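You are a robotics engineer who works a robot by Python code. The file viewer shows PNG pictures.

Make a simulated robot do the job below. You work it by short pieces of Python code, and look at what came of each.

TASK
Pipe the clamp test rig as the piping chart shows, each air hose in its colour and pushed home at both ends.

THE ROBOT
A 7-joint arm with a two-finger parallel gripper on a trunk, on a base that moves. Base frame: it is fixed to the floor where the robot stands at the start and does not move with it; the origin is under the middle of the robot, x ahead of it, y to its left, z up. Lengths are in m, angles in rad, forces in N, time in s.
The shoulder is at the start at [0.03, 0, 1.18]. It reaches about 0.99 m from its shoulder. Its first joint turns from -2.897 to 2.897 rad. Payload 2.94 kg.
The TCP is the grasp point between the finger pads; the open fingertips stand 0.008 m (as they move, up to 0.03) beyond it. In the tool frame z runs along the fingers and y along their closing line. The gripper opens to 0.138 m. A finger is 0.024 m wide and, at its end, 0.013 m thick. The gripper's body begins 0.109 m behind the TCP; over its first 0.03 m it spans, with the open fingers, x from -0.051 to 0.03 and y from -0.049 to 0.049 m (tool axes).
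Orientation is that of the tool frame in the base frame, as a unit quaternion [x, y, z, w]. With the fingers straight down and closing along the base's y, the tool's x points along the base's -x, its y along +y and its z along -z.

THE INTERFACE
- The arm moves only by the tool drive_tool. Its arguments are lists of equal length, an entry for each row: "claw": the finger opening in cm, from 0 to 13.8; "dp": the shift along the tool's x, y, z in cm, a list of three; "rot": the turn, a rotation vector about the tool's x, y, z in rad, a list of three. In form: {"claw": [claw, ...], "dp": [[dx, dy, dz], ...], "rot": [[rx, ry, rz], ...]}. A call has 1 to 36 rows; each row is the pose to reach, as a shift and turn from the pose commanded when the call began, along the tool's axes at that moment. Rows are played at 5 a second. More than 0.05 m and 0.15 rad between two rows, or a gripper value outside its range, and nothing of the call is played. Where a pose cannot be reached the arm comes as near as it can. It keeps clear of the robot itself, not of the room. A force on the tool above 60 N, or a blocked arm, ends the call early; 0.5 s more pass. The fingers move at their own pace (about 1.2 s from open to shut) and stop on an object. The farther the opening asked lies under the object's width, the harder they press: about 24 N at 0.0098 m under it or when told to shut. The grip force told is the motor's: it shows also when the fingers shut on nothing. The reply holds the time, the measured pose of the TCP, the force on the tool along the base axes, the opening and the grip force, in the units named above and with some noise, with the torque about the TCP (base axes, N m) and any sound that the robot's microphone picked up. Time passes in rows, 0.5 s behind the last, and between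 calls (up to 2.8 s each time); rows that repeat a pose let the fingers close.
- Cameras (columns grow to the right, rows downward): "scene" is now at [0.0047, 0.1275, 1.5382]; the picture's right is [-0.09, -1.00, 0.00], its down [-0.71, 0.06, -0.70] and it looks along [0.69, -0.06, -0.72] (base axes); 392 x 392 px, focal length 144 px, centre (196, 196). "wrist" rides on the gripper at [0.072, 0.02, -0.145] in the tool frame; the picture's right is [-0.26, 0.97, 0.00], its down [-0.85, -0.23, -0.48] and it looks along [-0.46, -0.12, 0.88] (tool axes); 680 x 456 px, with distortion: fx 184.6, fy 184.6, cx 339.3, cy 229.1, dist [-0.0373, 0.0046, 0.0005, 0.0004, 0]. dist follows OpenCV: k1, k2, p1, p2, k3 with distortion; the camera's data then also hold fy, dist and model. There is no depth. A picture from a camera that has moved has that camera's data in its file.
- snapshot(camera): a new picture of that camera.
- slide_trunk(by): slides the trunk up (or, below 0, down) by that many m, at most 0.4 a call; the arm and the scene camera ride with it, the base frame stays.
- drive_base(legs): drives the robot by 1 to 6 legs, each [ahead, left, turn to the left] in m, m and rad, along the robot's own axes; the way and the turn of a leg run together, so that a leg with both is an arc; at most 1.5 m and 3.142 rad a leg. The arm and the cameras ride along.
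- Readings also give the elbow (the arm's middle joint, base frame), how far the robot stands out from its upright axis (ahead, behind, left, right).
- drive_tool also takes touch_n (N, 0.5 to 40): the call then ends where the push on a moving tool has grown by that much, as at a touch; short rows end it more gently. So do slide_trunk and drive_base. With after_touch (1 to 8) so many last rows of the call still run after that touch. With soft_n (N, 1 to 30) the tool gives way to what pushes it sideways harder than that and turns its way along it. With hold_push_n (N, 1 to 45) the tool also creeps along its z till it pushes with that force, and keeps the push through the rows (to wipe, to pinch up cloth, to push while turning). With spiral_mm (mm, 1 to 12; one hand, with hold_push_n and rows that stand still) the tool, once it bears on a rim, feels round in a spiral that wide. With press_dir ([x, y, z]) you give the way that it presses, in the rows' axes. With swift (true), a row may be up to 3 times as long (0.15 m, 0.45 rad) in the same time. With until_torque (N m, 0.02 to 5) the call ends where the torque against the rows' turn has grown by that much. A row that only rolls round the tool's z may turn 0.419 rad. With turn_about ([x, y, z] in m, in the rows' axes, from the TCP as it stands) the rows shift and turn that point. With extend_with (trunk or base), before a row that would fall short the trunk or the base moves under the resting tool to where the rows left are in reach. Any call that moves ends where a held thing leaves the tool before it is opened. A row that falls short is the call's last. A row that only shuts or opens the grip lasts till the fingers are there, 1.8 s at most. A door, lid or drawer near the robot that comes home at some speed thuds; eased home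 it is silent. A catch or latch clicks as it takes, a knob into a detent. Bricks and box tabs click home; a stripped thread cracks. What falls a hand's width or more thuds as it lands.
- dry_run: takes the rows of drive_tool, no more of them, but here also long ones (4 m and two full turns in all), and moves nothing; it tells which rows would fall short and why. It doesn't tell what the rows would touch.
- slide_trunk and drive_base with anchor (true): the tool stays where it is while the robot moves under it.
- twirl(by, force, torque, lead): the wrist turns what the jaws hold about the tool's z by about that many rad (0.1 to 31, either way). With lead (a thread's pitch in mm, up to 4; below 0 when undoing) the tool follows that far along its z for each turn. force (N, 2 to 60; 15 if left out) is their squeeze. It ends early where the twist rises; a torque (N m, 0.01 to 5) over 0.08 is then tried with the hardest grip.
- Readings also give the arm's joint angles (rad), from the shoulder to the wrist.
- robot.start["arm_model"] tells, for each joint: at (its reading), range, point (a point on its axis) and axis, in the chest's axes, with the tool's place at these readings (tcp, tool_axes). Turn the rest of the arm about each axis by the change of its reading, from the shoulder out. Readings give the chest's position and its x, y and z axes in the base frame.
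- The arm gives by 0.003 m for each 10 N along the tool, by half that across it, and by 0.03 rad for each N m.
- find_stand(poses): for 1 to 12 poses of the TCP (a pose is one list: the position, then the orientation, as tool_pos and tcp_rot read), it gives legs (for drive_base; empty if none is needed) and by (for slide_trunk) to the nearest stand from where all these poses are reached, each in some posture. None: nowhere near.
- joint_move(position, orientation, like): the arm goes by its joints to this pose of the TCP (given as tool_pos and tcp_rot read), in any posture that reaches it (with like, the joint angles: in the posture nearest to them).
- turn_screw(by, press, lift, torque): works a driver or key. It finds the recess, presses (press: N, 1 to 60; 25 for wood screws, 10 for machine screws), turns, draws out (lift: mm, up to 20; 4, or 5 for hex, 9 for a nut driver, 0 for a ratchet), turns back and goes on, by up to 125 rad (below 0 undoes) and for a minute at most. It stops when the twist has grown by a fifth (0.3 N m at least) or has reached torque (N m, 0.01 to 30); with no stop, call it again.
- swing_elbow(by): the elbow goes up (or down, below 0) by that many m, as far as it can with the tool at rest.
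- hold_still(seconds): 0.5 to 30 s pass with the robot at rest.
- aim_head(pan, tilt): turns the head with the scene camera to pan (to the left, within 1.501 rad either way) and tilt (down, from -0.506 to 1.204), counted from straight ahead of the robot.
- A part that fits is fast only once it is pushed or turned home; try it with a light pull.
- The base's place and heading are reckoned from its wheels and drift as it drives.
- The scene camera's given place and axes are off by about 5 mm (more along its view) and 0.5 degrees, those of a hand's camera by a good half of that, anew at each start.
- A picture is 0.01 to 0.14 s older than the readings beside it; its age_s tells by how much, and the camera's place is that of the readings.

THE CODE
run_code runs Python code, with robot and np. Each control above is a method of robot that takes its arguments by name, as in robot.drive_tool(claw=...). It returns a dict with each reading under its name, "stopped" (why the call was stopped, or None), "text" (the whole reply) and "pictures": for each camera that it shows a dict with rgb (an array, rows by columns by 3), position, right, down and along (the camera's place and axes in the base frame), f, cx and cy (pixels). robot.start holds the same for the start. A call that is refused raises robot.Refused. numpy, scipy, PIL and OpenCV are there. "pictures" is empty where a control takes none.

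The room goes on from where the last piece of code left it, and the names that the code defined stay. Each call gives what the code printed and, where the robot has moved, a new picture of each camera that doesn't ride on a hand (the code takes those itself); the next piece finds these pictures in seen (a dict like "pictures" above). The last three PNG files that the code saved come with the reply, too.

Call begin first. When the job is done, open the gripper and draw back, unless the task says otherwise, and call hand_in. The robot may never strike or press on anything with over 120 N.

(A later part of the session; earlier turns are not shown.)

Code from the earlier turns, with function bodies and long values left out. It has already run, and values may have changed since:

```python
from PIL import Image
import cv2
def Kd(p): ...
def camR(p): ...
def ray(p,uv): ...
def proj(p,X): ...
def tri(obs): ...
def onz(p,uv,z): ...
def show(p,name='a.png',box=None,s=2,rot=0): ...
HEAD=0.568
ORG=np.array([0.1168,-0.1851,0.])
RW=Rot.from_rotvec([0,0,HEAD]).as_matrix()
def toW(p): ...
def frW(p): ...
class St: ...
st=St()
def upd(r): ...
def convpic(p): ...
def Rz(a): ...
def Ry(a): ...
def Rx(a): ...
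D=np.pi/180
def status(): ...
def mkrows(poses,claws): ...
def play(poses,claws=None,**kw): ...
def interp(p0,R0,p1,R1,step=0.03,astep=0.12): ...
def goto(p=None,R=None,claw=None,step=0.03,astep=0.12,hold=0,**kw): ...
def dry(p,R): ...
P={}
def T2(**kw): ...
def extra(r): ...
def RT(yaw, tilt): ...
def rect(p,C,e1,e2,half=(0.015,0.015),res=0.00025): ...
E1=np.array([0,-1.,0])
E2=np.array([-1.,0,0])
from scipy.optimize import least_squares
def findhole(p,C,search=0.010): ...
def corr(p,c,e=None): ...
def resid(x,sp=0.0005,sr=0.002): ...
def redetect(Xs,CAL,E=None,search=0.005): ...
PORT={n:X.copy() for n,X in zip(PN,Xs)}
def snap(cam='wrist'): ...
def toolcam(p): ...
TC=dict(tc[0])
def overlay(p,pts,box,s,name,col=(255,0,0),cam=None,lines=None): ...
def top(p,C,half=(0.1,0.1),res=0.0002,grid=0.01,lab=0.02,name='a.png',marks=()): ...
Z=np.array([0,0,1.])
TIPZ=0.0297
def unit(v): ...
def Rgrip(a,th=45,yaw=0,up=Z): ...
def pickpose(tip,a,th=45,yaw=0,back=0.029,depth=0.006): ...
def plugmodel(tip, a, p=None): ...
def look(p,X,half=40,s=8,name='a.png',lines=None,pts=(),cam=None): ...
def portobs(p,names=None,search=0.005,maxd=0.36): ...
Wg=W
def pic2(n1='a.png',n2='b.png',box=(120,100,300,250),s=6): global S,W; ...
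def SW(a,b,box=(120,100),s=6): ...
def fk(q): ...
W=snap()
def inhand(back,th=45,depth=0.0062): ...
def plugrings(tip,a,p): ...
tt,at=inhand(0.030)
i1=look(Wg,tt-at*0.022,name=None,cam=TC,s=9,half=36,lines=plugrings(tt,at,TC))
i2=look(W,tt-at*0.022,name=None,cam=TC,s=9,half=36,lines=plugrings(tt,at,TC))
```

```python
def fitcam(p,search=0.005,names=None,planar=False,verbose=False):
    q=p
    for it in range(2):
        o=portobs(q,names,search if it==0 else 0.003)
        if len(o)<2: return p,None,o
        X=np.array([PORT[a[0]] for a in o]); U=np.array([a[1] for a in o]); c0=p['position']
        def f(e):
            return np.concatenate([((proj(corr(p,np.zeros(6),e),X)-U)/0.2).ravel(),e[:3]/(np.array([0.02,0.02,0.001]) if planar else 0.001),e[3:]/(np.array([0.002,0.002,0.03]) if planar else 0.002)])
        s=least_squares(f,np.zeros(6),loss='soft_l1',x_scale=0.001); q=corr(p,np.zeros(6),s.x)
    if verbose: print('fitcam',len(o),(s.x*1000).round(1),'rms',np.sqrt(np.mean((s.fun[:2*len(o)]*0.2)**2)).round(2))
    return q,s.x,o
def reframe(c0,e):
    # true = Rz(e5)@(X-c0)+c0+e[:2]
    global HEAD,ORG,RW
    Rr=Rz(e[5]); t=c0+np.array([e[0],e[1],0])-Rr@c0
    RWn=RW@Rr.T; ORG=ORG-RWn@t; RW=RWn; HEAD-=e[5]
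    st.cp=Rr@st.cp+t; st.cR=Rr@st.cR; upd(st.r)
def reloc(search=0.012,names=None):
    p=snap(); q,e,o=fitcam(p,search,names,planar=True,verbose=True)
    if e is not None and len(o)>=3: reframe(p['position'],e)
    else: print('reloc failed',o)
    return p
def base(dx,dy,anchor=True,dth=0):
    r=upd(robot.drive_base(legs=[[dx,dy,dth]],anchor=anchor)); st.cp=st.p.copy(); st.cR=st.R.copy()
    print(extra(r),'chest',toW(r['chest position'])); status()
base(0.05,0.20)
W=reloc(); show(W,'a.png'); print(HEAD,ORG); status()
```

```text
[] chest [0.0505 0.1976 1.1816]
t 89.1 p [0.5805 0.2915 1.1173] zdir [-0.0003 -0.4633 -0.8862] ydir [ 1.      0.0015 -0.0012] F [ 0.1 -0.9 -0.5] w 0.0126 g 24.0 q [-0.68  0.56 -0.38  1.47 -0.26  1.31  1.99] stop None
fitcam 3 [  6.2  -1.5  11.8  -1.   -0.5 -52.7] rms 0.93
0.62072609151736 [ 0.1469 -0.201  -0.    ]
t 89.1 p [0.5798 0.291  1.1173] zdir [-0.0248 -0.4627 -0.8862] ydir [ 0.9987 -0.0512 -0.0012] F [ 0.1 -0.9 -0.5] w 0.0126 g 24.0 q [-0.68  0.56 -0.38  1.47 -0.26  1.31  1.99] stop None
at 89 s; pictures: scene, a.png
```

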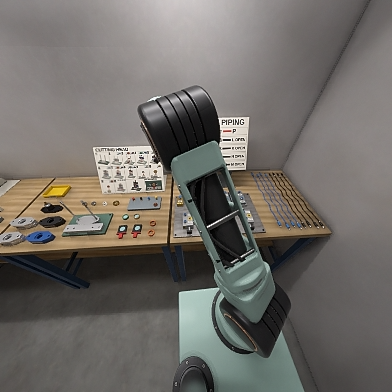

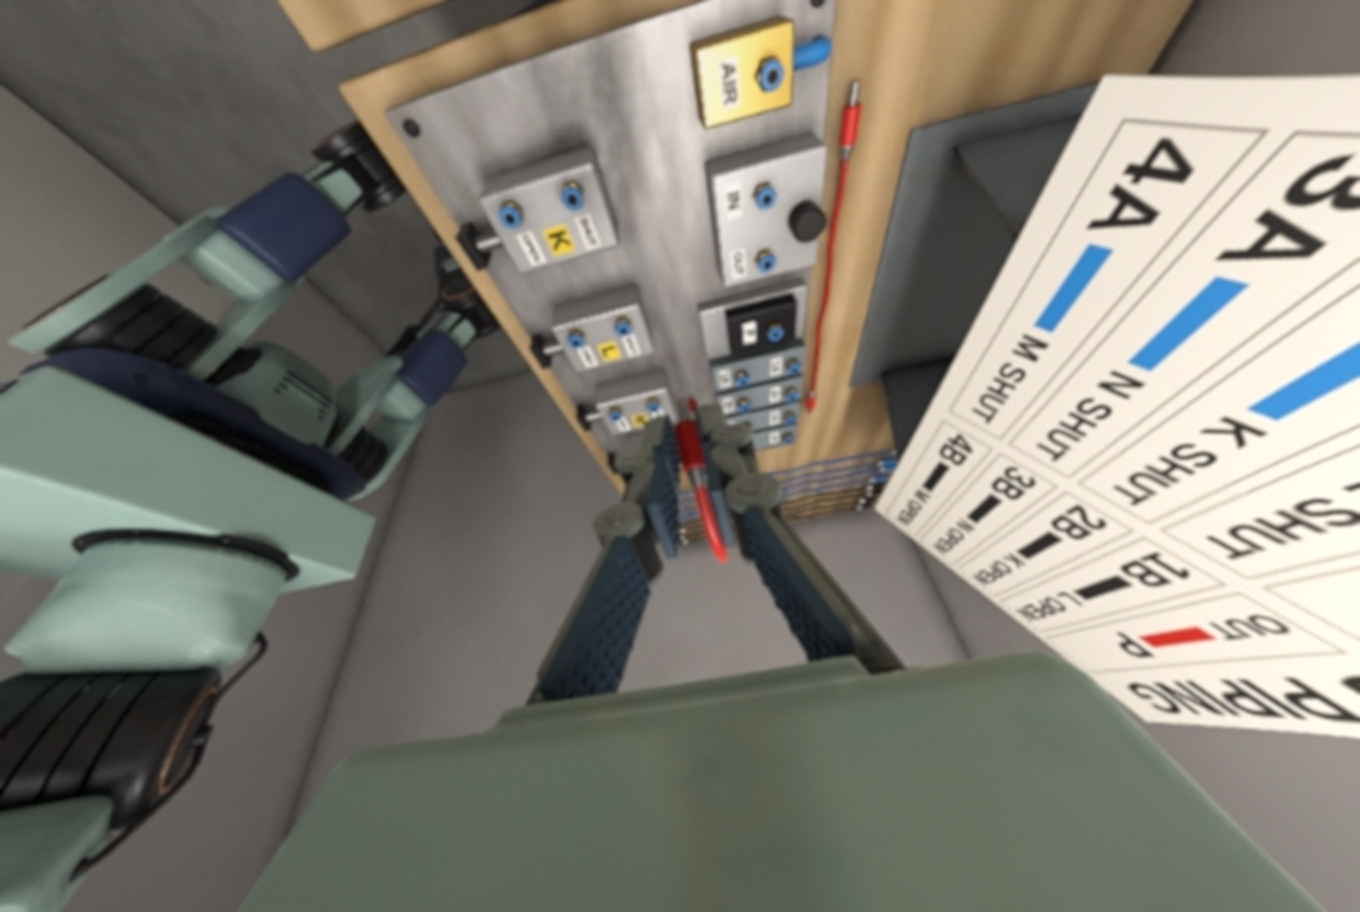

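```python
def setframe(h,o):
    global HEAD,ORG,RW
    cpb=frW(st.cp); cRb=RW@st.cR
    HEAD=h; ORG=np.array(o,float); RW=Rz(h); st.cp=toW(cpb); st.cR=RW.T@cRb; upd(st.r)
setframe(0.568,[0.1168,-0.1851,0.])
_res=0.00025; _yy,_xx=np.mgrid[-26:27,-26:27]; _rr=np.hypot(_xx,_yy)*_res; _ang=((np.arctan2(_yy,_xx)+np.pi)/(2*np.pi)*8).astype(int)%8
_nm=lambda m:(m/m.sum()).astype(np.float32)
_inner=_nm(_rr<0.003); _ring=(_rr>0.004)&(_rr<0.006); _secs=[_nm(_ring&(_ang==k)) for k in range(8)]; _rg=_nm(_ring)
def findhole(p,C,search=0.010):
    hf=search+0.008; im=rect(p,C,E1,E2,half=(hf,hf)).astype(np.float32)
    f=lambda a,k:cv2.filter2D(a,-1,k)
    bl=(im[...,2]-im[...,0])/(im[...,2]+im[...,0]+30)*200
    secs=np.array([f(bl,k) for k in _secs]); b=im[...,2]; sb=np.array([f(b,k) for k in _secs]); ib=f(b,_inner)
    s1=sb.mean(0)-ib; s2=secs.mean(0)-f(bl,_inner)
    n=im.shape[0]//2; Y,X=np.mgrid[-n:n+1,-n:n+1][:,:im.shape[0],:im.shape[1]]
    ok=(np.hypot(X,Y)*_res<search)&(secs.min(0)>12)&(secs.mean(0)>28)&(sb.min(0)>65)
    if not ok.any(): return None
    sc=np.where(ok,s1,-1e9)
    if sc.max()<9: sc=np.where(ok,s2,-1e9); src=s2
    else: src=s1
    i,j=np.unravel_index(sc.argmax(),sc.shape)
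    if sc[i,j]<9 or src[i-2:i+3,j-2:j+3].max()>src[i,j]+1e-6: return None
    if (im[max(i-24,0):i+25,max(j-24,0):j+25].sum(2)==0).any(): return None
    Xh=np.array(C)+(j-n)*_res*E1+(i-n)*_res*E2
    return proj(p,Xh)[0],sc[i,j],99,Xh
W=snap()
for n,uv,d in portobs(W,search=0.006,maxd=0.45): print(n,(d*1000).round(1))
for k in 'efgk': print(k,[(n,(d*1000).round(1)[:2].tolist()) for n,uv,d in portobs(P[k])])
```

```text
MO [3.  1.5 0. ]
LO [ 2.2 -0.3  0. ]
LS [2. 0. 0.]
KO [ 2.2 -0.2  0. ]
KS [ 2.  -0.5  0. ]
P [1.2 1.3 0. ]
OUT [1.5 0.3 0. ]
IN [ 1.5 -0.2  0. ]
AIR [ 1.5 -0.2  0. ]
e [('NO', [0.0, 0.5]), ('NS', [-0.2, 0.5]), ('MO', [0.2, 0.3]), ('MS', [0.0, 0.0]), ('LS', [0.2, 0.0]), ('KS', [0.2, -0.2]), ('B4', [-0.2, 0.5]), ('B3', [-0.2, 0.3]), ('B2', [-0.2, 0.3]), ('B1', [0.0, 0.3]), ('OUT', [-0.2, -0.3])]
f [('MO', [-0.7, 0.5]), ('MS', [-0.2, 0.5]), ('LO', [-0.7, 1.5]), ('LS', [-0.5, 0.8]), ('B4', [0.2, 0.0]), ('B3', [0.2, 0.3]), ('B2', [0.0, 0.3]), ('B1', [0.2, 0.8]), ('A4', [0.2, 0.0]), ('A3', [0.2, 0.3]), ('A2', [0.2, 0.3]), ('P', [0.2, 0.8]), ('OUT', [-0.2, 0.3])]
g [('KO', [-0.7, 0.0]), ('KS', [-0.8, -0.2]), ('P', [-0.5, 0.0]), ('OUT', [-0.5, -0.3]), ('IN', [-0.5, 0.0])]
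k [('B4', [0.8, -0.5]), ('B3', [0.8, -0.3]), ('B2', [0.5, -0.5]), ('B1', [0.5, -0.3]), ('A4', [0.8, -0.8]), ('A3', [0.8, -0.3]), ('A2', [0.5, -0.5]), ('A1', [0.5, -0.3]), ('P', [0.2, -0.5]), ('OUT', [0.2, -0.5]), ('IN', [0.2, -0.5])]
at 89 s; pictures: none, as the robot has not moved
```

```python
reloc(0.006)
goto([0.585,0.345,1.10],RT(-90,30),hold=1); status()
goto([0.590,0.350,1.01],RT(-88,38),step=0.02,hold=4); status(); W=snap(); show(W,'a.png'); fitcam(W,verbose=True)
TIP,AT=inhand(0.028)
def inspose(port,yaw,h,tip=None,at=None):
    tip=TIP if tip is None else tip; at=AT if at is None else at
    th=np.arctan2(at[0],at[2])/D
    R=RT(yaw,th); X=(PORT[port] if isinstance(port,str) else np.array(port))+Z*h
    return X-R@tip,R
p_,R_=inspose('AIR',-35,0.03); goto(p_,R_,step=0.02,hold=4); status(); W=snap(); show(W,'b.png'); fitcam(W,verbose=True);
```

```text
fitcam 6 [-1.6  0.7  0.9 -0.4 -0.  -1.8] rms 0.09
t 90.1 p [0.5838 0.3454 1.0984] zdir [ 0.0043 -0.4997 -0.8662] ydir [1.     0.     0.0049] F [-0.3  0.2 -1.6] w 0.0126 g 24.4 q [-0.74  0.68 -0.36  1.35 -0.26  1.38  2.08] stop None
t 92.0 p [0.5889 0.3511 1.0094] zdir [ 0.0236 -0.6152 -0.788 ] ydir [0.9994 0.0341 0.0032] F [-0.5 -0.5  0.3] w 0.0126 g 24.0 q [-0.79  0.87 -0.38  1.35 -0.31  1.29  2.17] stop None
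fitcam 6 [ 1.8  0.   0.7  0.5 -0.4  2. ] rms 0.13
t 94.7 p [0.6575 0.3725 0.9738] zdir [ 0.5799 -0.4086 -0.7049] ydir [ 0.5743  0.8186 -0.002 ] F [ 0.8 -0.2 -0.6] w 0.0126 g 24.0 q [-0.96  0.81 -0.49  1.75 -0.85  0.55  1.98] stop None
fitcam 3 [ 0.3  0.9  0.2  2.5 -0.6  1.3] rms 0.13
at 95 s; pictures: scene, a.png, b.png
```

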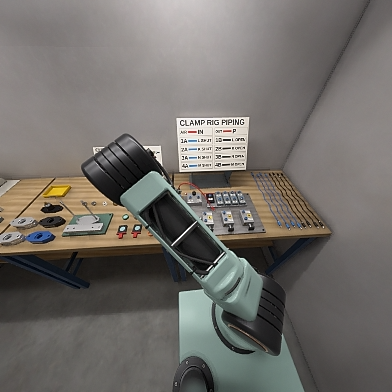

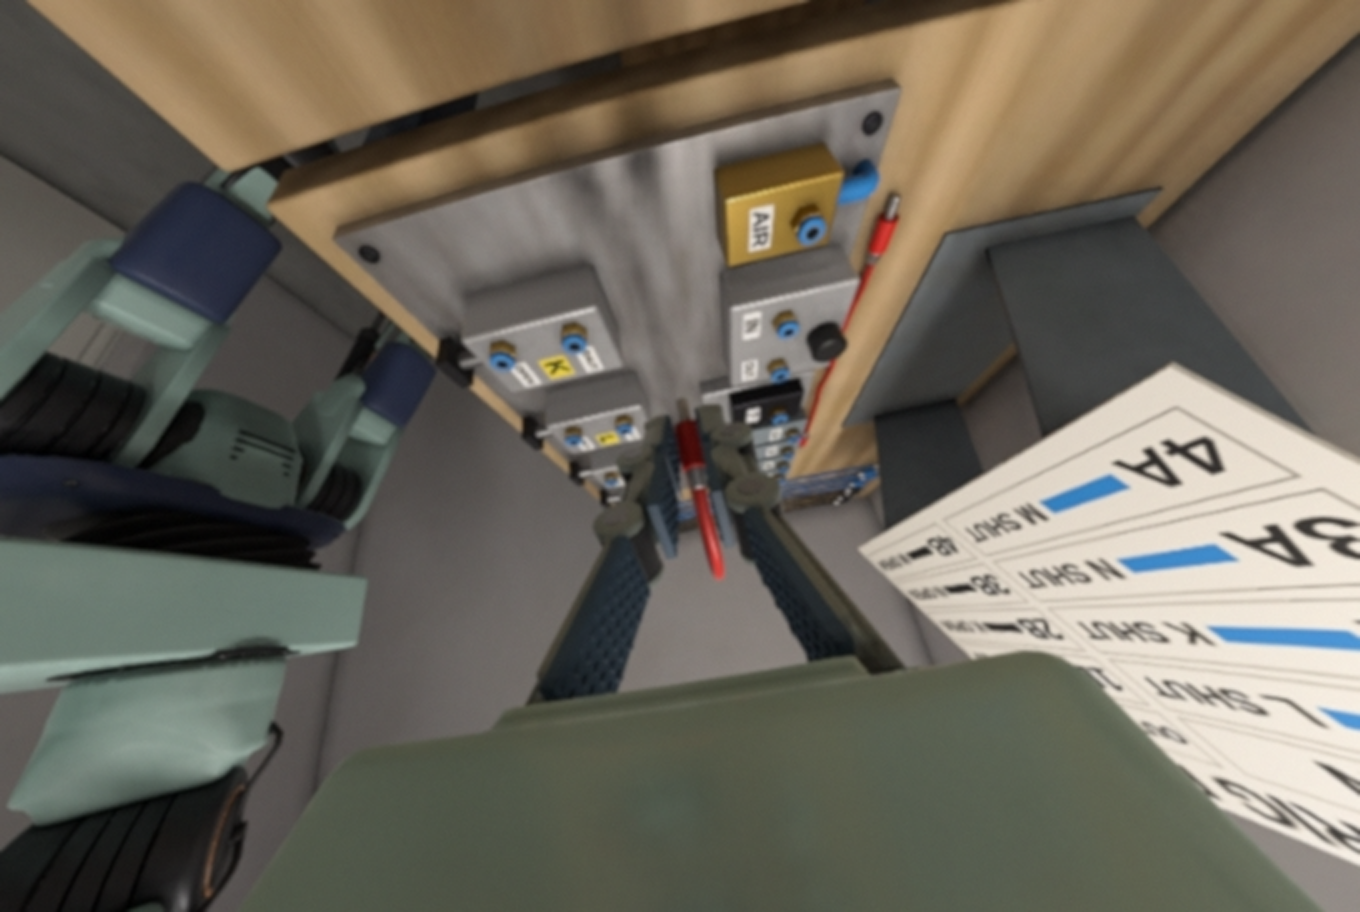

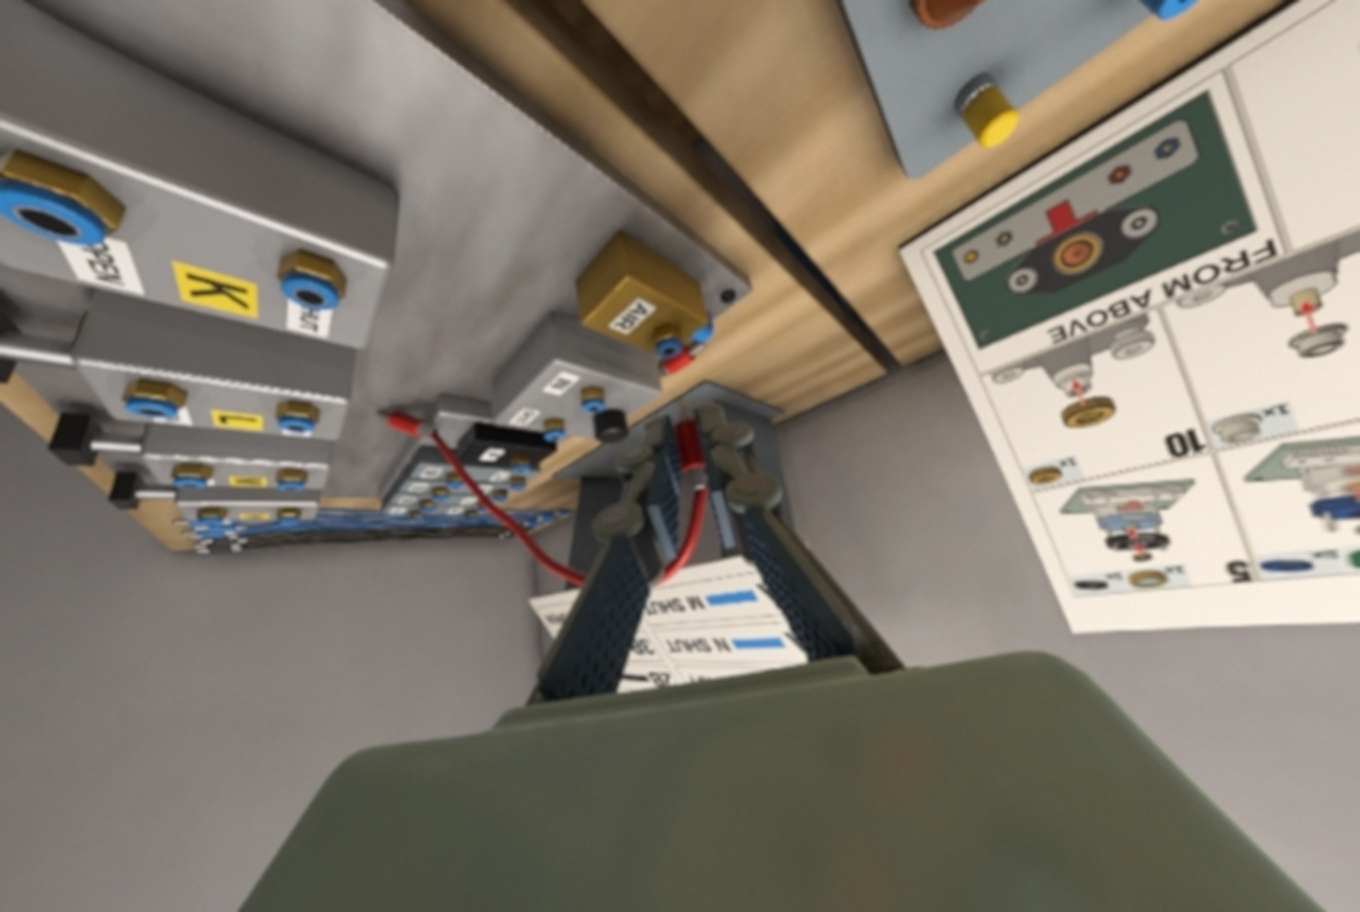

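```python
def ring(C,r): 
    t=np.linspace(0,2*np.pi,25); return np.array(C)+r*np.stack([np.cos(t),np.sin(t),0*t],1)
def camtool(p):
    # tool pose implied by a (fitted) camera pose
    R=camR(p)@camR(TC).T; return p['position']-R@TC['position'],R
def align(port,name='a.png',fit=True):
    W=snap(); q=fitcam(W,verbose=True)[0] if fit else W
    tp,tR=camtool(q); tipw=tp+tR@TIP; aw=tR@AT
    print('tip-port: cam',((tipw-PORT[port])*1000).round(1),' read',((st.p+st.R@TIP-PORT[port])*1000).round(1),' cmd',((st.cp+st.cR@TIP-PORT[port])*1000).round(1),'axis',aw)
    i1=look(q,tipw+Z*0.008,half=36,s=9,name=None)
    i2=look(q,tipw+Z*0.008,half=36,s=9,name=None,lines=plugrings(tipw,aw,q)+[ring(PORT[port],0.007),ring(PORT[port],0.0033)])
    Image.fromarray(np.hstack([i1,i2])).save(name)
    return q,tipw-PORT[port]
p_,R_=inspose('AIR',-35,0.003); goto(p_,R_,step=0.01,hold=3); status(); q,d=align('AIR')
```

```text
t 96.0 p [0.6561 0.3743 0.9467] zdir [ 0.5799 -0.4086 -0.7049] ydir [ 0.5743  0.8186 -0.002 ] F [-0.   1.1  0.1] w 0.0126 g 23.9 q [-0.97  0.87 -0.5   1.74 -0.86  0.5   2.04] stop None
fitcam 4 [0.3 1.3 0.3 0.5 0.6 0.5] rms 0.11
tip-port: cam [1.5 1.6 3.5]  read [-0.2  1.3  2.4]  cmd [0. 0. 3.] axis [ 0.0016 -0.0029 -1.    ]
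at 96 s; pictures: scene, a.png
```

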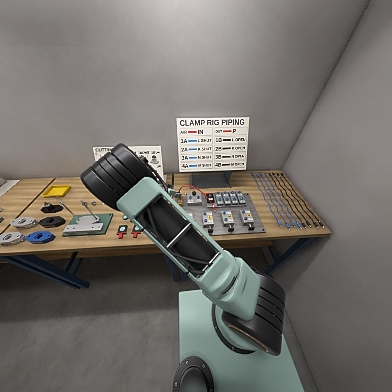

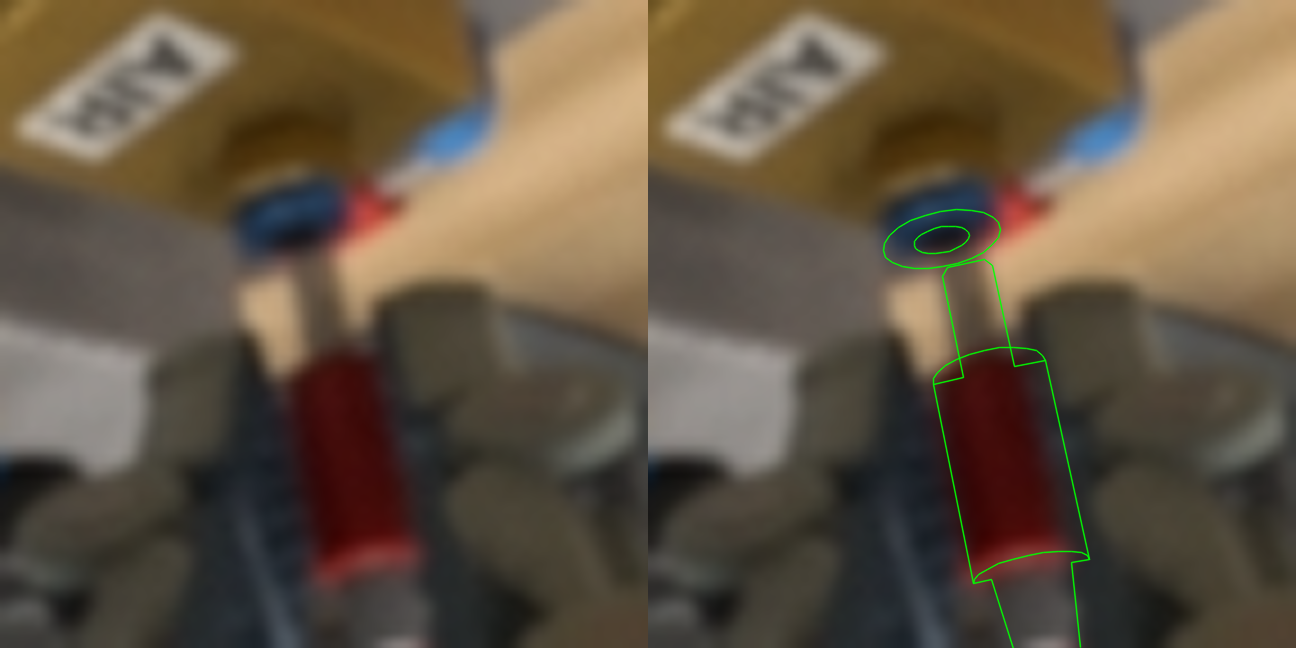

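```python
TC['position']=TC['position']+np.array([0,0.0005,0])
goto(st.cp+np.array([-0.0010,-0.0013,0]),hold=2); q,d=align('AIR','b.png')
z0=st.cp[2]
r=goto(st.cp-Z*0.012,step=0.001,touch_n=5); status(); q,d=align('AIR')
```

```text
fitcam 4 [0.7 0.4 0.5 0.6 0.7 1.2] rms 0.11
tip-port: cam [0.1 0.4 3.7]  read [ 0.  -0.6  3.8]  cmd [-1.  -1.3  3. ] axis [ 0.0017 -0.0027 -1.    ]
  >> ["stopped in row 10: the force on the tool changed by as much as was asked; the commanded pose now lies on the row's line, as far along as the tool got"]
t 104.0 p [0.657  0.3725 0.9401] zdir [ 0.5809 -0.4093 -0.7036] ydir [ 0.5743  0.8186 -0.002 ] F [ 2.1  0.2 -1.1] w 0.0126 g 24.0 q [-0.96  0.88 -0.49  1.74 -0.89  0.5   2.06] stop stopped in row 10: the force on the tool changed by as much as was asked; the commanded pose now lies on the row's line, as far along as the tool got
fitcam 3 [ 1.   1.4  1.2  0.8 -0.1  0.6] rms 0.08
tip-port: cam [ 1.3 -0.7 -2.9]  read [ 0.8 -0.5 -4.2]  cmd [ 0.8 -0.5 -4.2] axis [ 0.0017 -0.0028 -1.    ]
at 104 s; pictures: scene, b.png, a.png
```

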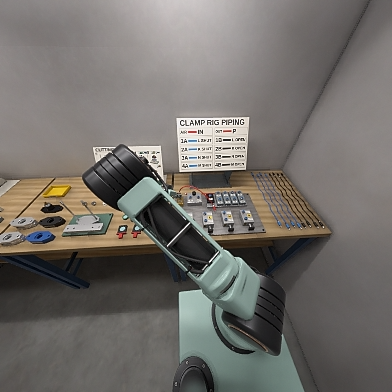

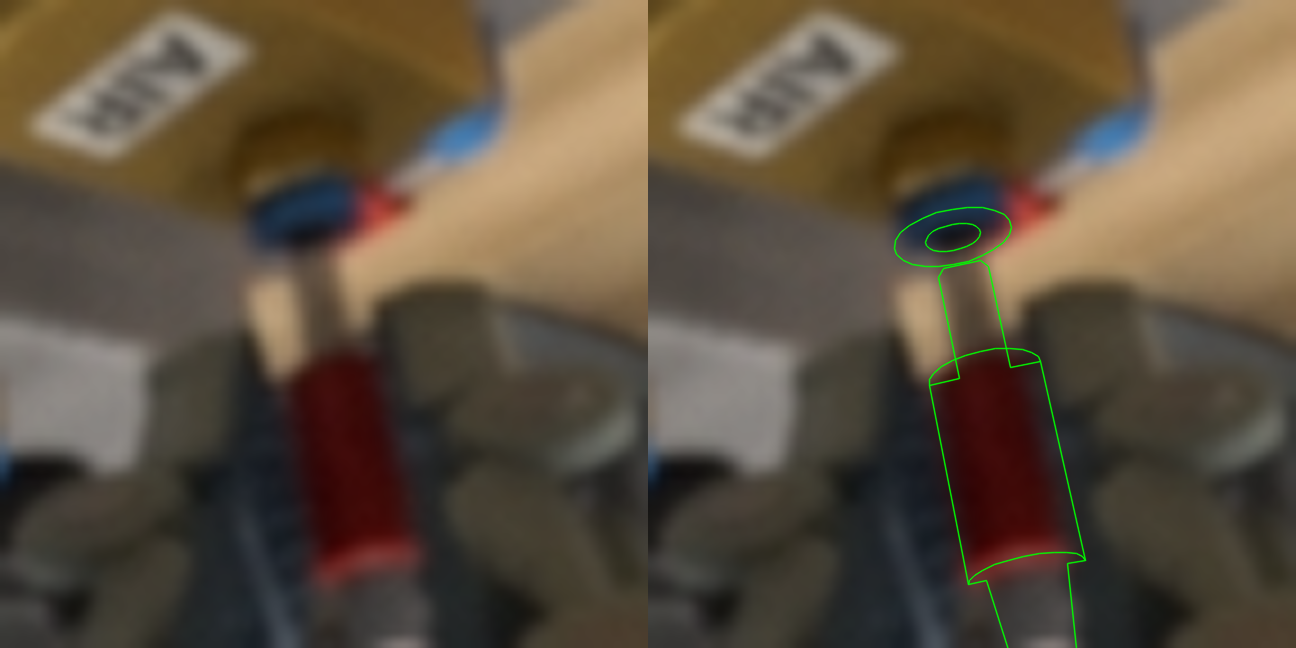

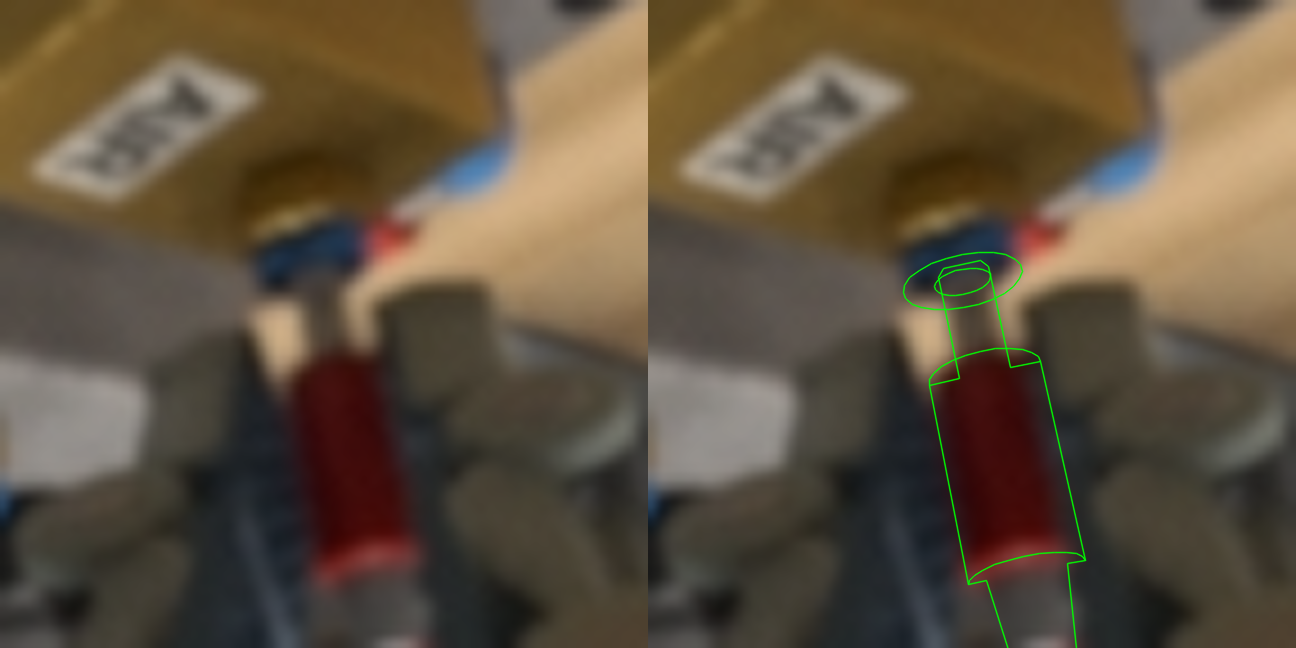

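```python
def step(dz,d=None,hold=2):
    v=np.array([0,0,dz]) if d is None else np.array(d)
    p=st.cp+v; R=st.cR.copy(); poses=[(p,R)]*(1+hold)
    r=upd(robot.drive_tool(**mkrows(poses,[st.claw]*len(poses))))
    if r['stopped']: st.cp=st.p.copy(); st.cR=st.R.copy()
    else: st.cp=p
    mf=RW.T@np.array(r.get('mean force',r['contact_force'])); st.mf=mf
    return r
def log(port):
    print(' cmd',((st.cp+st.cR@TIP-PORT[port])*1000).round(1),'read',((st.p+st.R@TIP-PORT[port])*1000).round(1),'F',st.mf.round(1),'T',st.T.round(2),'w',st.w,extra(st.r))
for i in range(12):
    step(-0.0015); log('AIR')
    if st.mf[2]>24 or extra(st.r) or (st.p+st.R@TIP-PORT['AIR'])[2]<-0.0155: break
q,d=align('AIR')
```

```text
cmd [ 0.8 -0.5 -5.7] read [-0.  -1.3 -5.3] F [ 2.1 -0.1  1.1] T [-0.01 -0.12  0.04] w 0.0126 []
 cmd [ 0.8 -0.5 -7.2] read [ 0.6 -0.3 -4.4] F [ 2.3 -0.3  3.1] T [-0.02 -0.16  0.04] w 0.0126 []
 cmd [ 0.8 -0.5 -8.7] read [ 0.7 -0.2 -6. ] F [ 2.4 -0.2  4.5] T [-0.04 -0.19  0.05] w 0.0126 []
 cmd [  0.8  -0.5 -10.2] read [ 0.7 -0.2 -6.5] F [ 3.  -0.5  5. ] T [-0.05 -0.21  0.  ] w 0.0126 []
 cmd [  0.8  -0.5 -11.7] read [ 0.4 -1.7 -7.2] F [ 3.1 -0.4  3.9] T [-0.03 -0.19  0.  ] w 0.0126 []
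 cmd [  0.8  -0.5 -13.2] read [  2.1  -2.1 -10.2] F [ 2.8 -0.1  6.7] T [-0.03 -0.24  0.03] w 0.0126 []
 cmd [  0.8  -0.5 -14.7] read [  2.1  -2.1 -10.5] F [ 2.1 -0.1  7.8] T [-0.08 -0.24  0.02] w 0.0126 []
 cmd [  0.8  -0.5 -16.2] read [  1.   -0.6 -10.4] F [ 2.6  0.1 10.6] T [-0.17 -0.3   0.03] w 0.0126 []
 cmd [  0.8  -0.5 -17.7] read [  1.6   0.  -11.1] F [ 2.  -0.4 12.6] T [-0.16 -0.35  0.01] w 0.0126 []
 cmd [  0.8  -0.5 -19.2] read [  1.5   0.  -11.5] F [ 2.2  0.3 14.4] T [-0.16 -0.35  0.01] w 0.0126 []
 cmd [  0.8  -0.5 -20.7] read [  1.5  -2.2 -15.2] F [ 2.1 -0.  13.5] T [-0.15 -0.29  0.02] w 0.0126 ['heard: snap']
fitcam 4 [1.2 1.1 1.5 0.6 0.6 1.1] rms 0.15
tip-port: cam [  1.4  -0.5 -13.3]  read [  1.5  -2.2 -15.2]  cmd [  0.8  -0.5 -20.7] axis [ 0.0167 -0.0106 -0.9998]
at 112 s; pictures: scene, a.png
```

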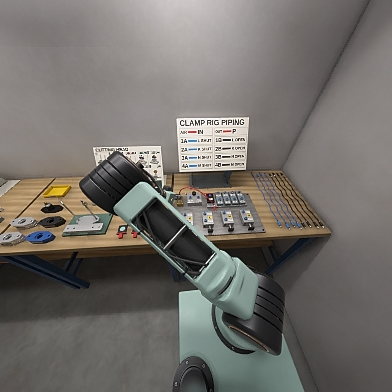

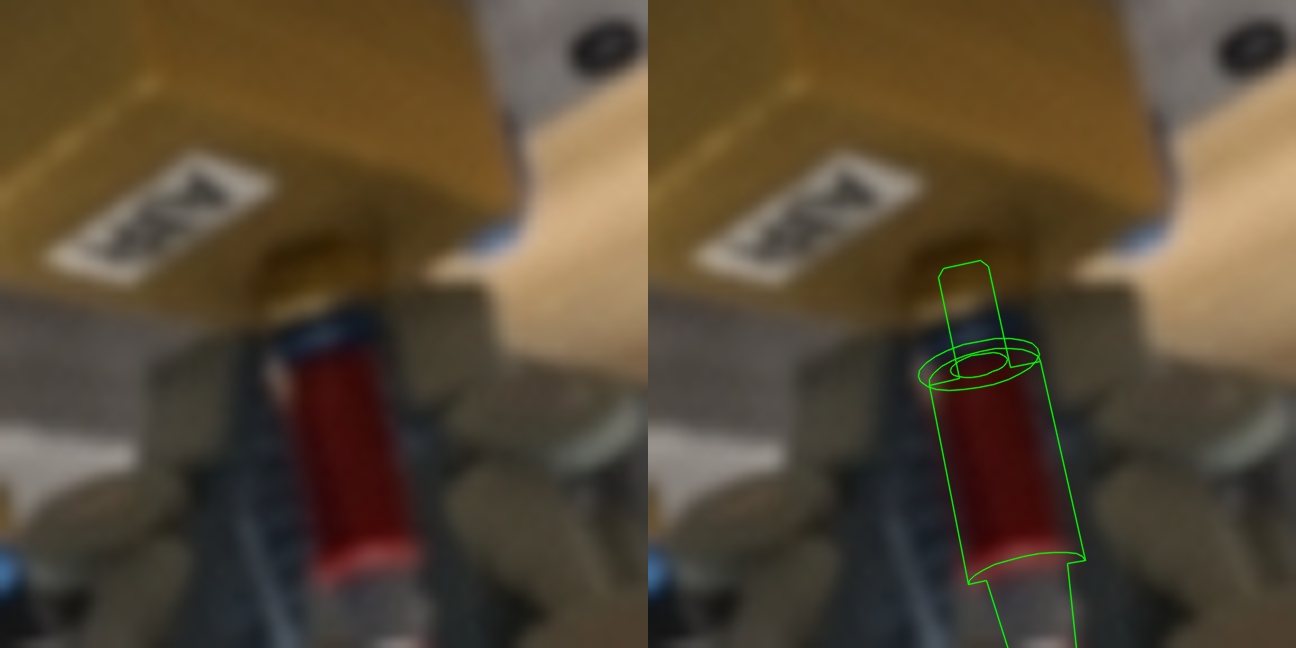

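```python
for dz in (-0.0015,0.004,0.004,0.002,0.002,0.0015):
    step(dz); log('AIR')
    if st.mf[2]<-5: break
q,d=align('AIR')
```

```text
cmd [  0.8  -0.5 -22.2] read [  0.3  -2.6 -15. ] F [ 2.  -0.7 11.4] T [-0.18 -0.29  0.01] w 0.0126 []
 cmd [  0.8  -0.5 -18.2] read [  0.1  -2.6 -15.1] F [ 3.  -0.4  5.8] T [-0.08 -0.25 -0.02] w 0.0126 []
 cmd [  0.8  -0.5 -14.2] read [  0.   -2.6 -15. ] F [ 3.  -0.3 -1. ] T [-0.   -0.08  0.03] w 0.0126 []
 cmd [  0.8  -0.5 -12.2] read [ -0.   -2.5 -15. ] F [ 3.8  0.3 -6.2] T [ 0.08 -0.05  0.02] w 0.0126 []
fitcam 3 [ 0.5  0.5  0.9 -1.5  1.9  2. ] rms 0.11
tip-port: cam [  0.9  -0.3 -14.2]  read [ -0.   -2.5 -15. ]  cmd [  0.8  -0.5 -12.2] axis [-0.0004 -0.0026 -1.    ]
at 114 s; pictures: scene, a.png
```

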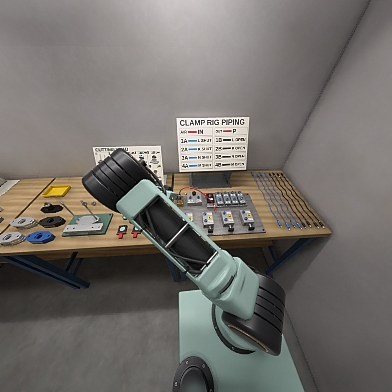

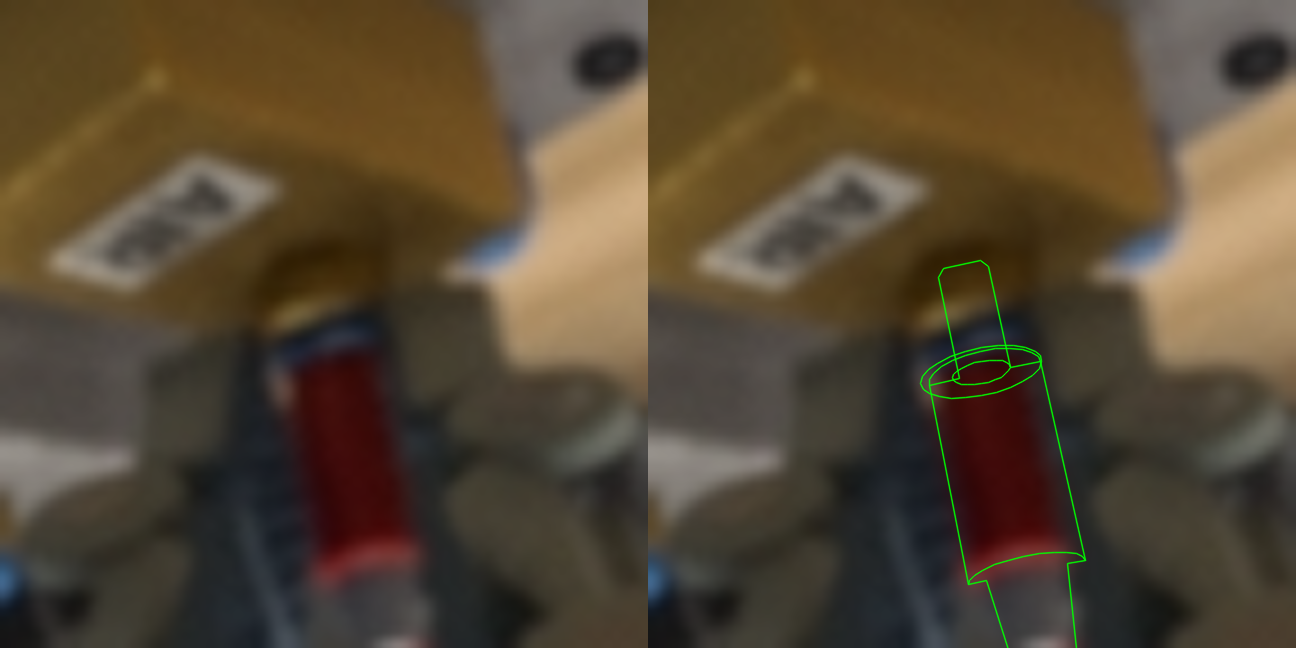

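```python
def release(back=0.04,up=0.04,claw=2.3):
    goto(claw=claw,hold=2)
    h=unit(np.array([st.cR[0,2],st.cR[1,2],0]))
    goto(st.cp-h*0.025+Z*0.006,step=0.01)
    goto(st.cp-h*(back-0.025)+Z*up,step=0.02,hold=1); status()
step(-0.0025); log('AIR'); release(0.07,0.06)
goto([0.54,0.32,1.04],RT(-60,15),hold=3); status(); A=fitcam(snap(),verbose=True)[0]; show(A,'a.png')
goto([0.56,0.17,1.04],RT(-20,10),hold=3); status(); B=fitcam(snap(),verbose=True)[0]; show(B,'b.png')
```

```text
cmd [  0.8  -0.5 -14.7] read [ -0.2  -2.5 -15. ] F [ 3.3  0.3 -1.8] T [ 0.04 -0.11  0.  ] w 0.0126 []
t 118.6 p [0.5982 0.4112 0.9957] zdir [ 0.5813 -0.4064 -0.7049] ydir [ 0.5722  0.8201 -0.0009] F [ 0.2 -0.4  0.7] w 0.0226 g 0.0 q [-1.11  0.71 -0.49  1.84 -0.84  0.64  2.05] stop None
t 120.5 p [0.5397 0.3175 1.0414] zdir [ 0.1257 -0.2202 -0.9673] ydir [ 0.8646  0.5025 -0.002 ] F [ 0.2  0.3 -0.1] w 0.0226 g 0.1 q [-0.6   0.41 -0.25  1.87 -0.21  0.85  1.55] stop None
fitcam 3 [ 1.7 -0.  -0.3  0.  -0.5  0.7] rms 0.08
t 122.4 p [0.5585 0.1693 1.0397] zdir [ 0.1625 -0.0536 -0.9853] ydir [0.341  0.94   0.0051] F [-0.9  0.6 -0.1] w 0.0226 g 0.1 q [-0.04  0.34 -0.09  1.95 -0.03  0.69  0.32] stop None
fitcam 10 [ 1.1 -0.2  0.4  0.  -1.6  0.1] rms 0.14
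at 122 s; pictures: scene, a.png, b.png
```

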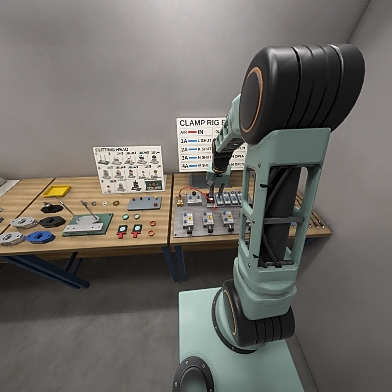

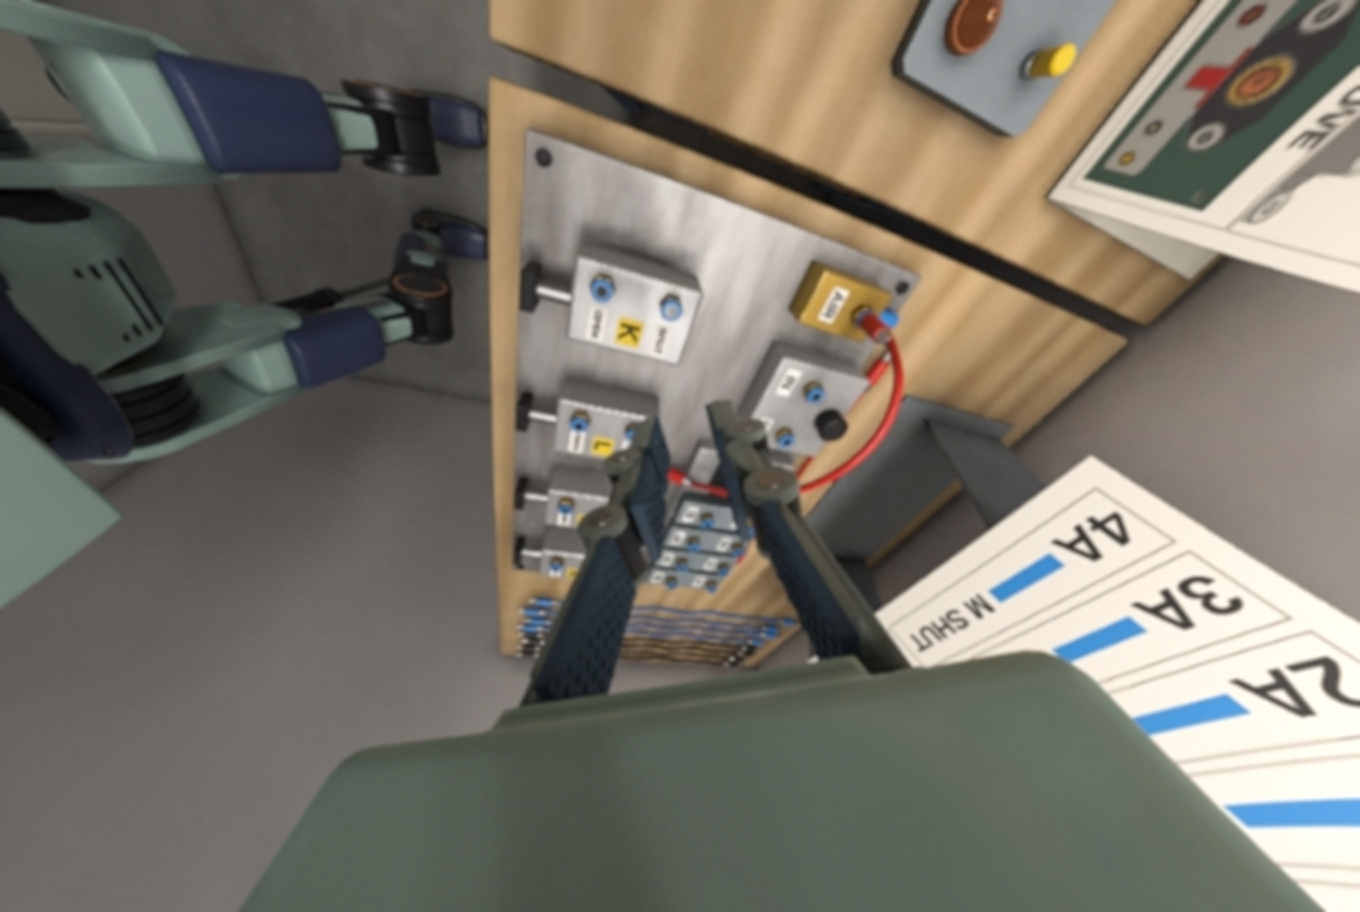

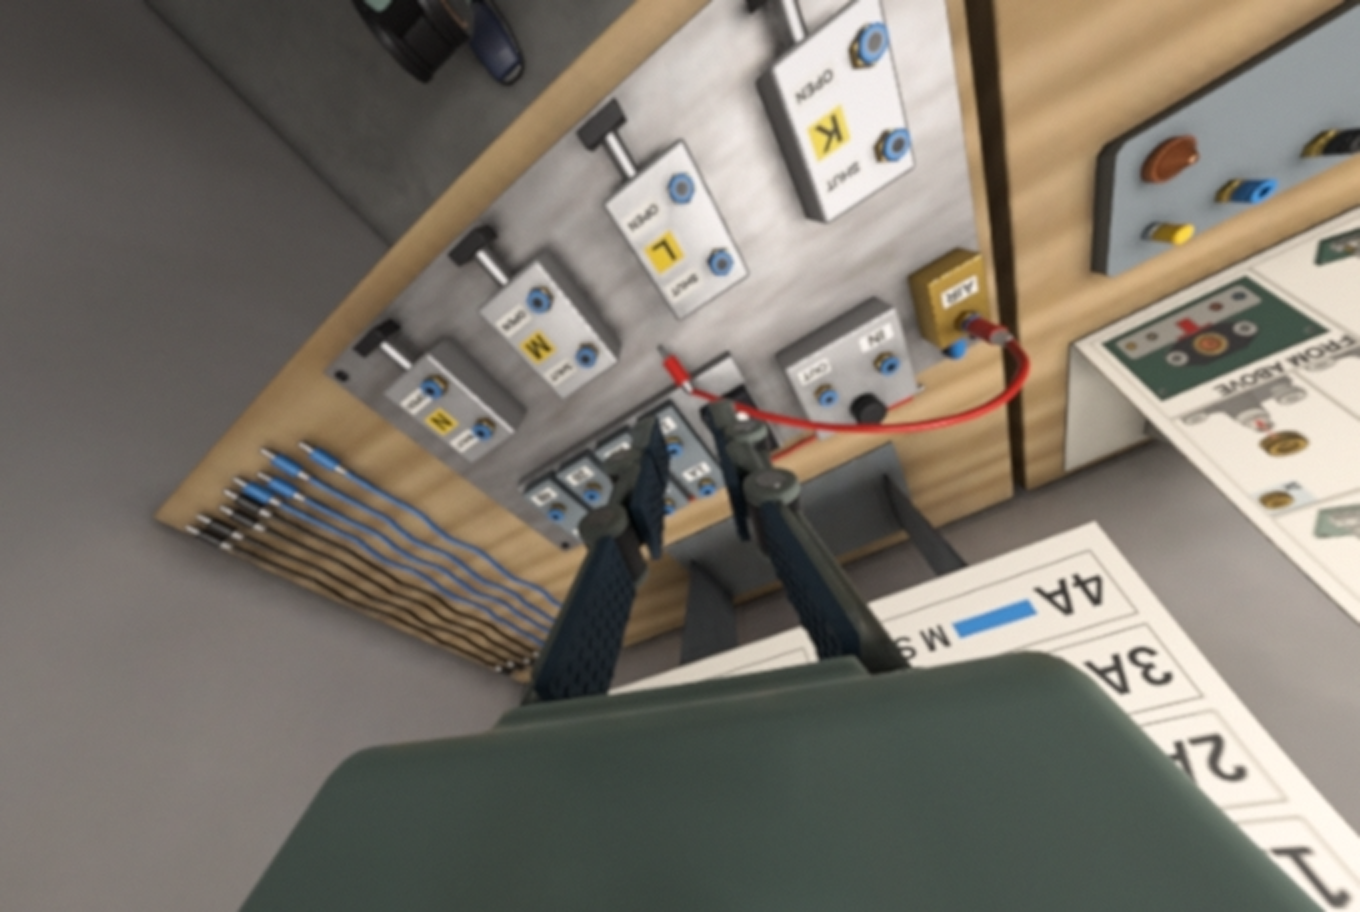

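```python
def crop(p,X,half=24,s=13,lines=None):
    uv=np.round(proj(p,X)[0]).astype(int); H,Wd=p['rgb'].shape[:2]
    x0=int(np.clip(uv[0]-half,0,Wd-2*half)); y0=int(np.clip(uv[1]-half,0,H-2*half))
    im=overlay(p,(),(x0,y0,x0+2*half,y0+2*half),s,None,lines=lines).copy()
    for x in range((x0//10+1)*10,x0+2*half,10):
        cv2.putText(im,str(x),(int((x-x0+.5)*s)-14,14),0,0.5,(255,255,0),1,cv2.LINE_AA)
        for y in range((y0//10+1)*10,y0+2*half,10): cv2.circle(im,(int((x-x0+.5)*s),int((y-y0+.5)*s)),2,(255,255,0),-1)
    for y in range((y0//10+1)*10,y0+2*half,10): cv2.putText(im,str(y),(2,int((y-y0+.5)*s)+5),0,0.5,(255,255,0),1,cv2.LINE_AA)
    return im
def crops(ps,X,name='a.png',half=30,s=10,plug=None):
    Image.fromarray(np.hstack([crop(p,X,half,s,None if plug is None else plugrings(plug[0],plug[1],p)) for p in ps])).save(name)
goto([0.58,0.13,0.99],RT(45,15),hold=3); status(); A=fitcam(snap(),verbose=True)[0]
goto([0.57,0.16,0.99],RT(-60,15),hold=3); status(); B2=fitcam(snap(),verbose=True)[0]
crops([A,B2],[0.58,0.17,0.872])
```

```text
t 125.1 p [0.5793 0.13   0.9903] zdir [ 0.181   0.1872 -0.9655] ydir [-0.7084  0.7058  0.0041] F [0.  0.2 0.1] w 0.0226 g 0.1 q [ 0.53  0.52  0.34  1.89  0.11  0.63 -1.12] stop None
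fitcam 9 [ 0.4 -0.2 -0.1 -0.5  0.2  1.1] rms 0.13
t 129.0 p [0.5684 0.1598 0.9903] zdir [ 0.1256 -0.2229 -0.9667] ydir [ 0.8647  0.5023 -0.0034] F [0.7 0.5 0.1] w 0.0226 g 0.0 q [-0.48  0.53 -0.54  1.92  0.06  0.63  1.02] stop None
fitcam 8 [ 1.1  0.3  0.4 -0.3 -1.  -1. ] rms 0.07
at 129 s; pictures: scene, a.png
```

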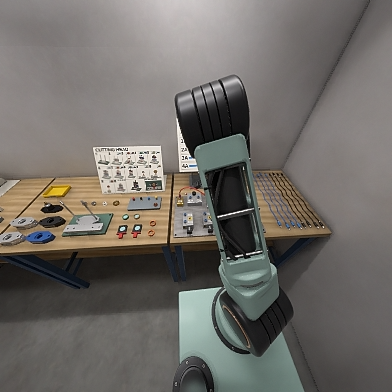

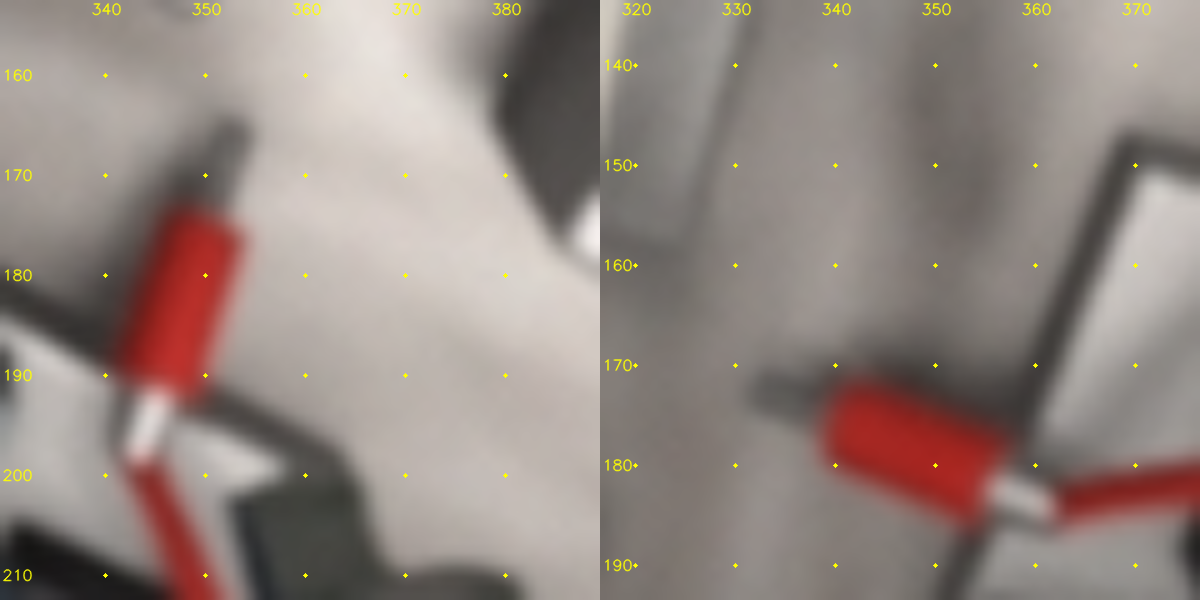

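```python
PL=0.0475
def fitplug(views,z=None):
    # views: list of (pic, tip_uv, ferrule_end_uv)
    if len(views)>1:
        t0,e1=tri([(v[0],v[1]) for v in views]); f0,e2=tri([(v[0],v[2]) for v in views]); print('tri',t0,f0,np.linalg.norm(t0-f0).round(4),e1.max().round(4),e2.max().round(4))
    else:
        t0=onz(views[0][0],views[0][1],z); f0=onz(views[0][0],views[0][2],z); print('len',np.linalg.norm(t0-f0))
    a=unit(t0-f0); tip=(t0+f0)/2+a*PL/2
    print('tip',tip,'a',a,'pitch',(np.arcsin(-a[2])/D).round(1),'yaw',(np.arctan2(a[1],a[0])/D).round(1))
    return tip,a
tip,a=fitplug([(A,(352.8,164.8),(343.2,198.8)),(B2,(331.5,172.2),(362.2,184.3))])
crops([A,B2],tip-a*0.024,plug=(tip,a))
for n,o in dict(c1=[(A,(365.5,199.3)),(B2,(370.3,150.5))]).items(): print(tri(o))
```

```text
tri [0.5655 0.1497 0.8621] [0.6047 0.1552 0.8896] 0.0482 0.0006 0.0005
tip [0.5658 0.1498 0.8623] a [-0.8138 -0.1136 -0.57  ] pitch 34.7 yaw -172.1
(array([0.6023, 0.1943, 0.8703]), array([0.002, 0.002]))
at 129 s; pictures: a.png
```

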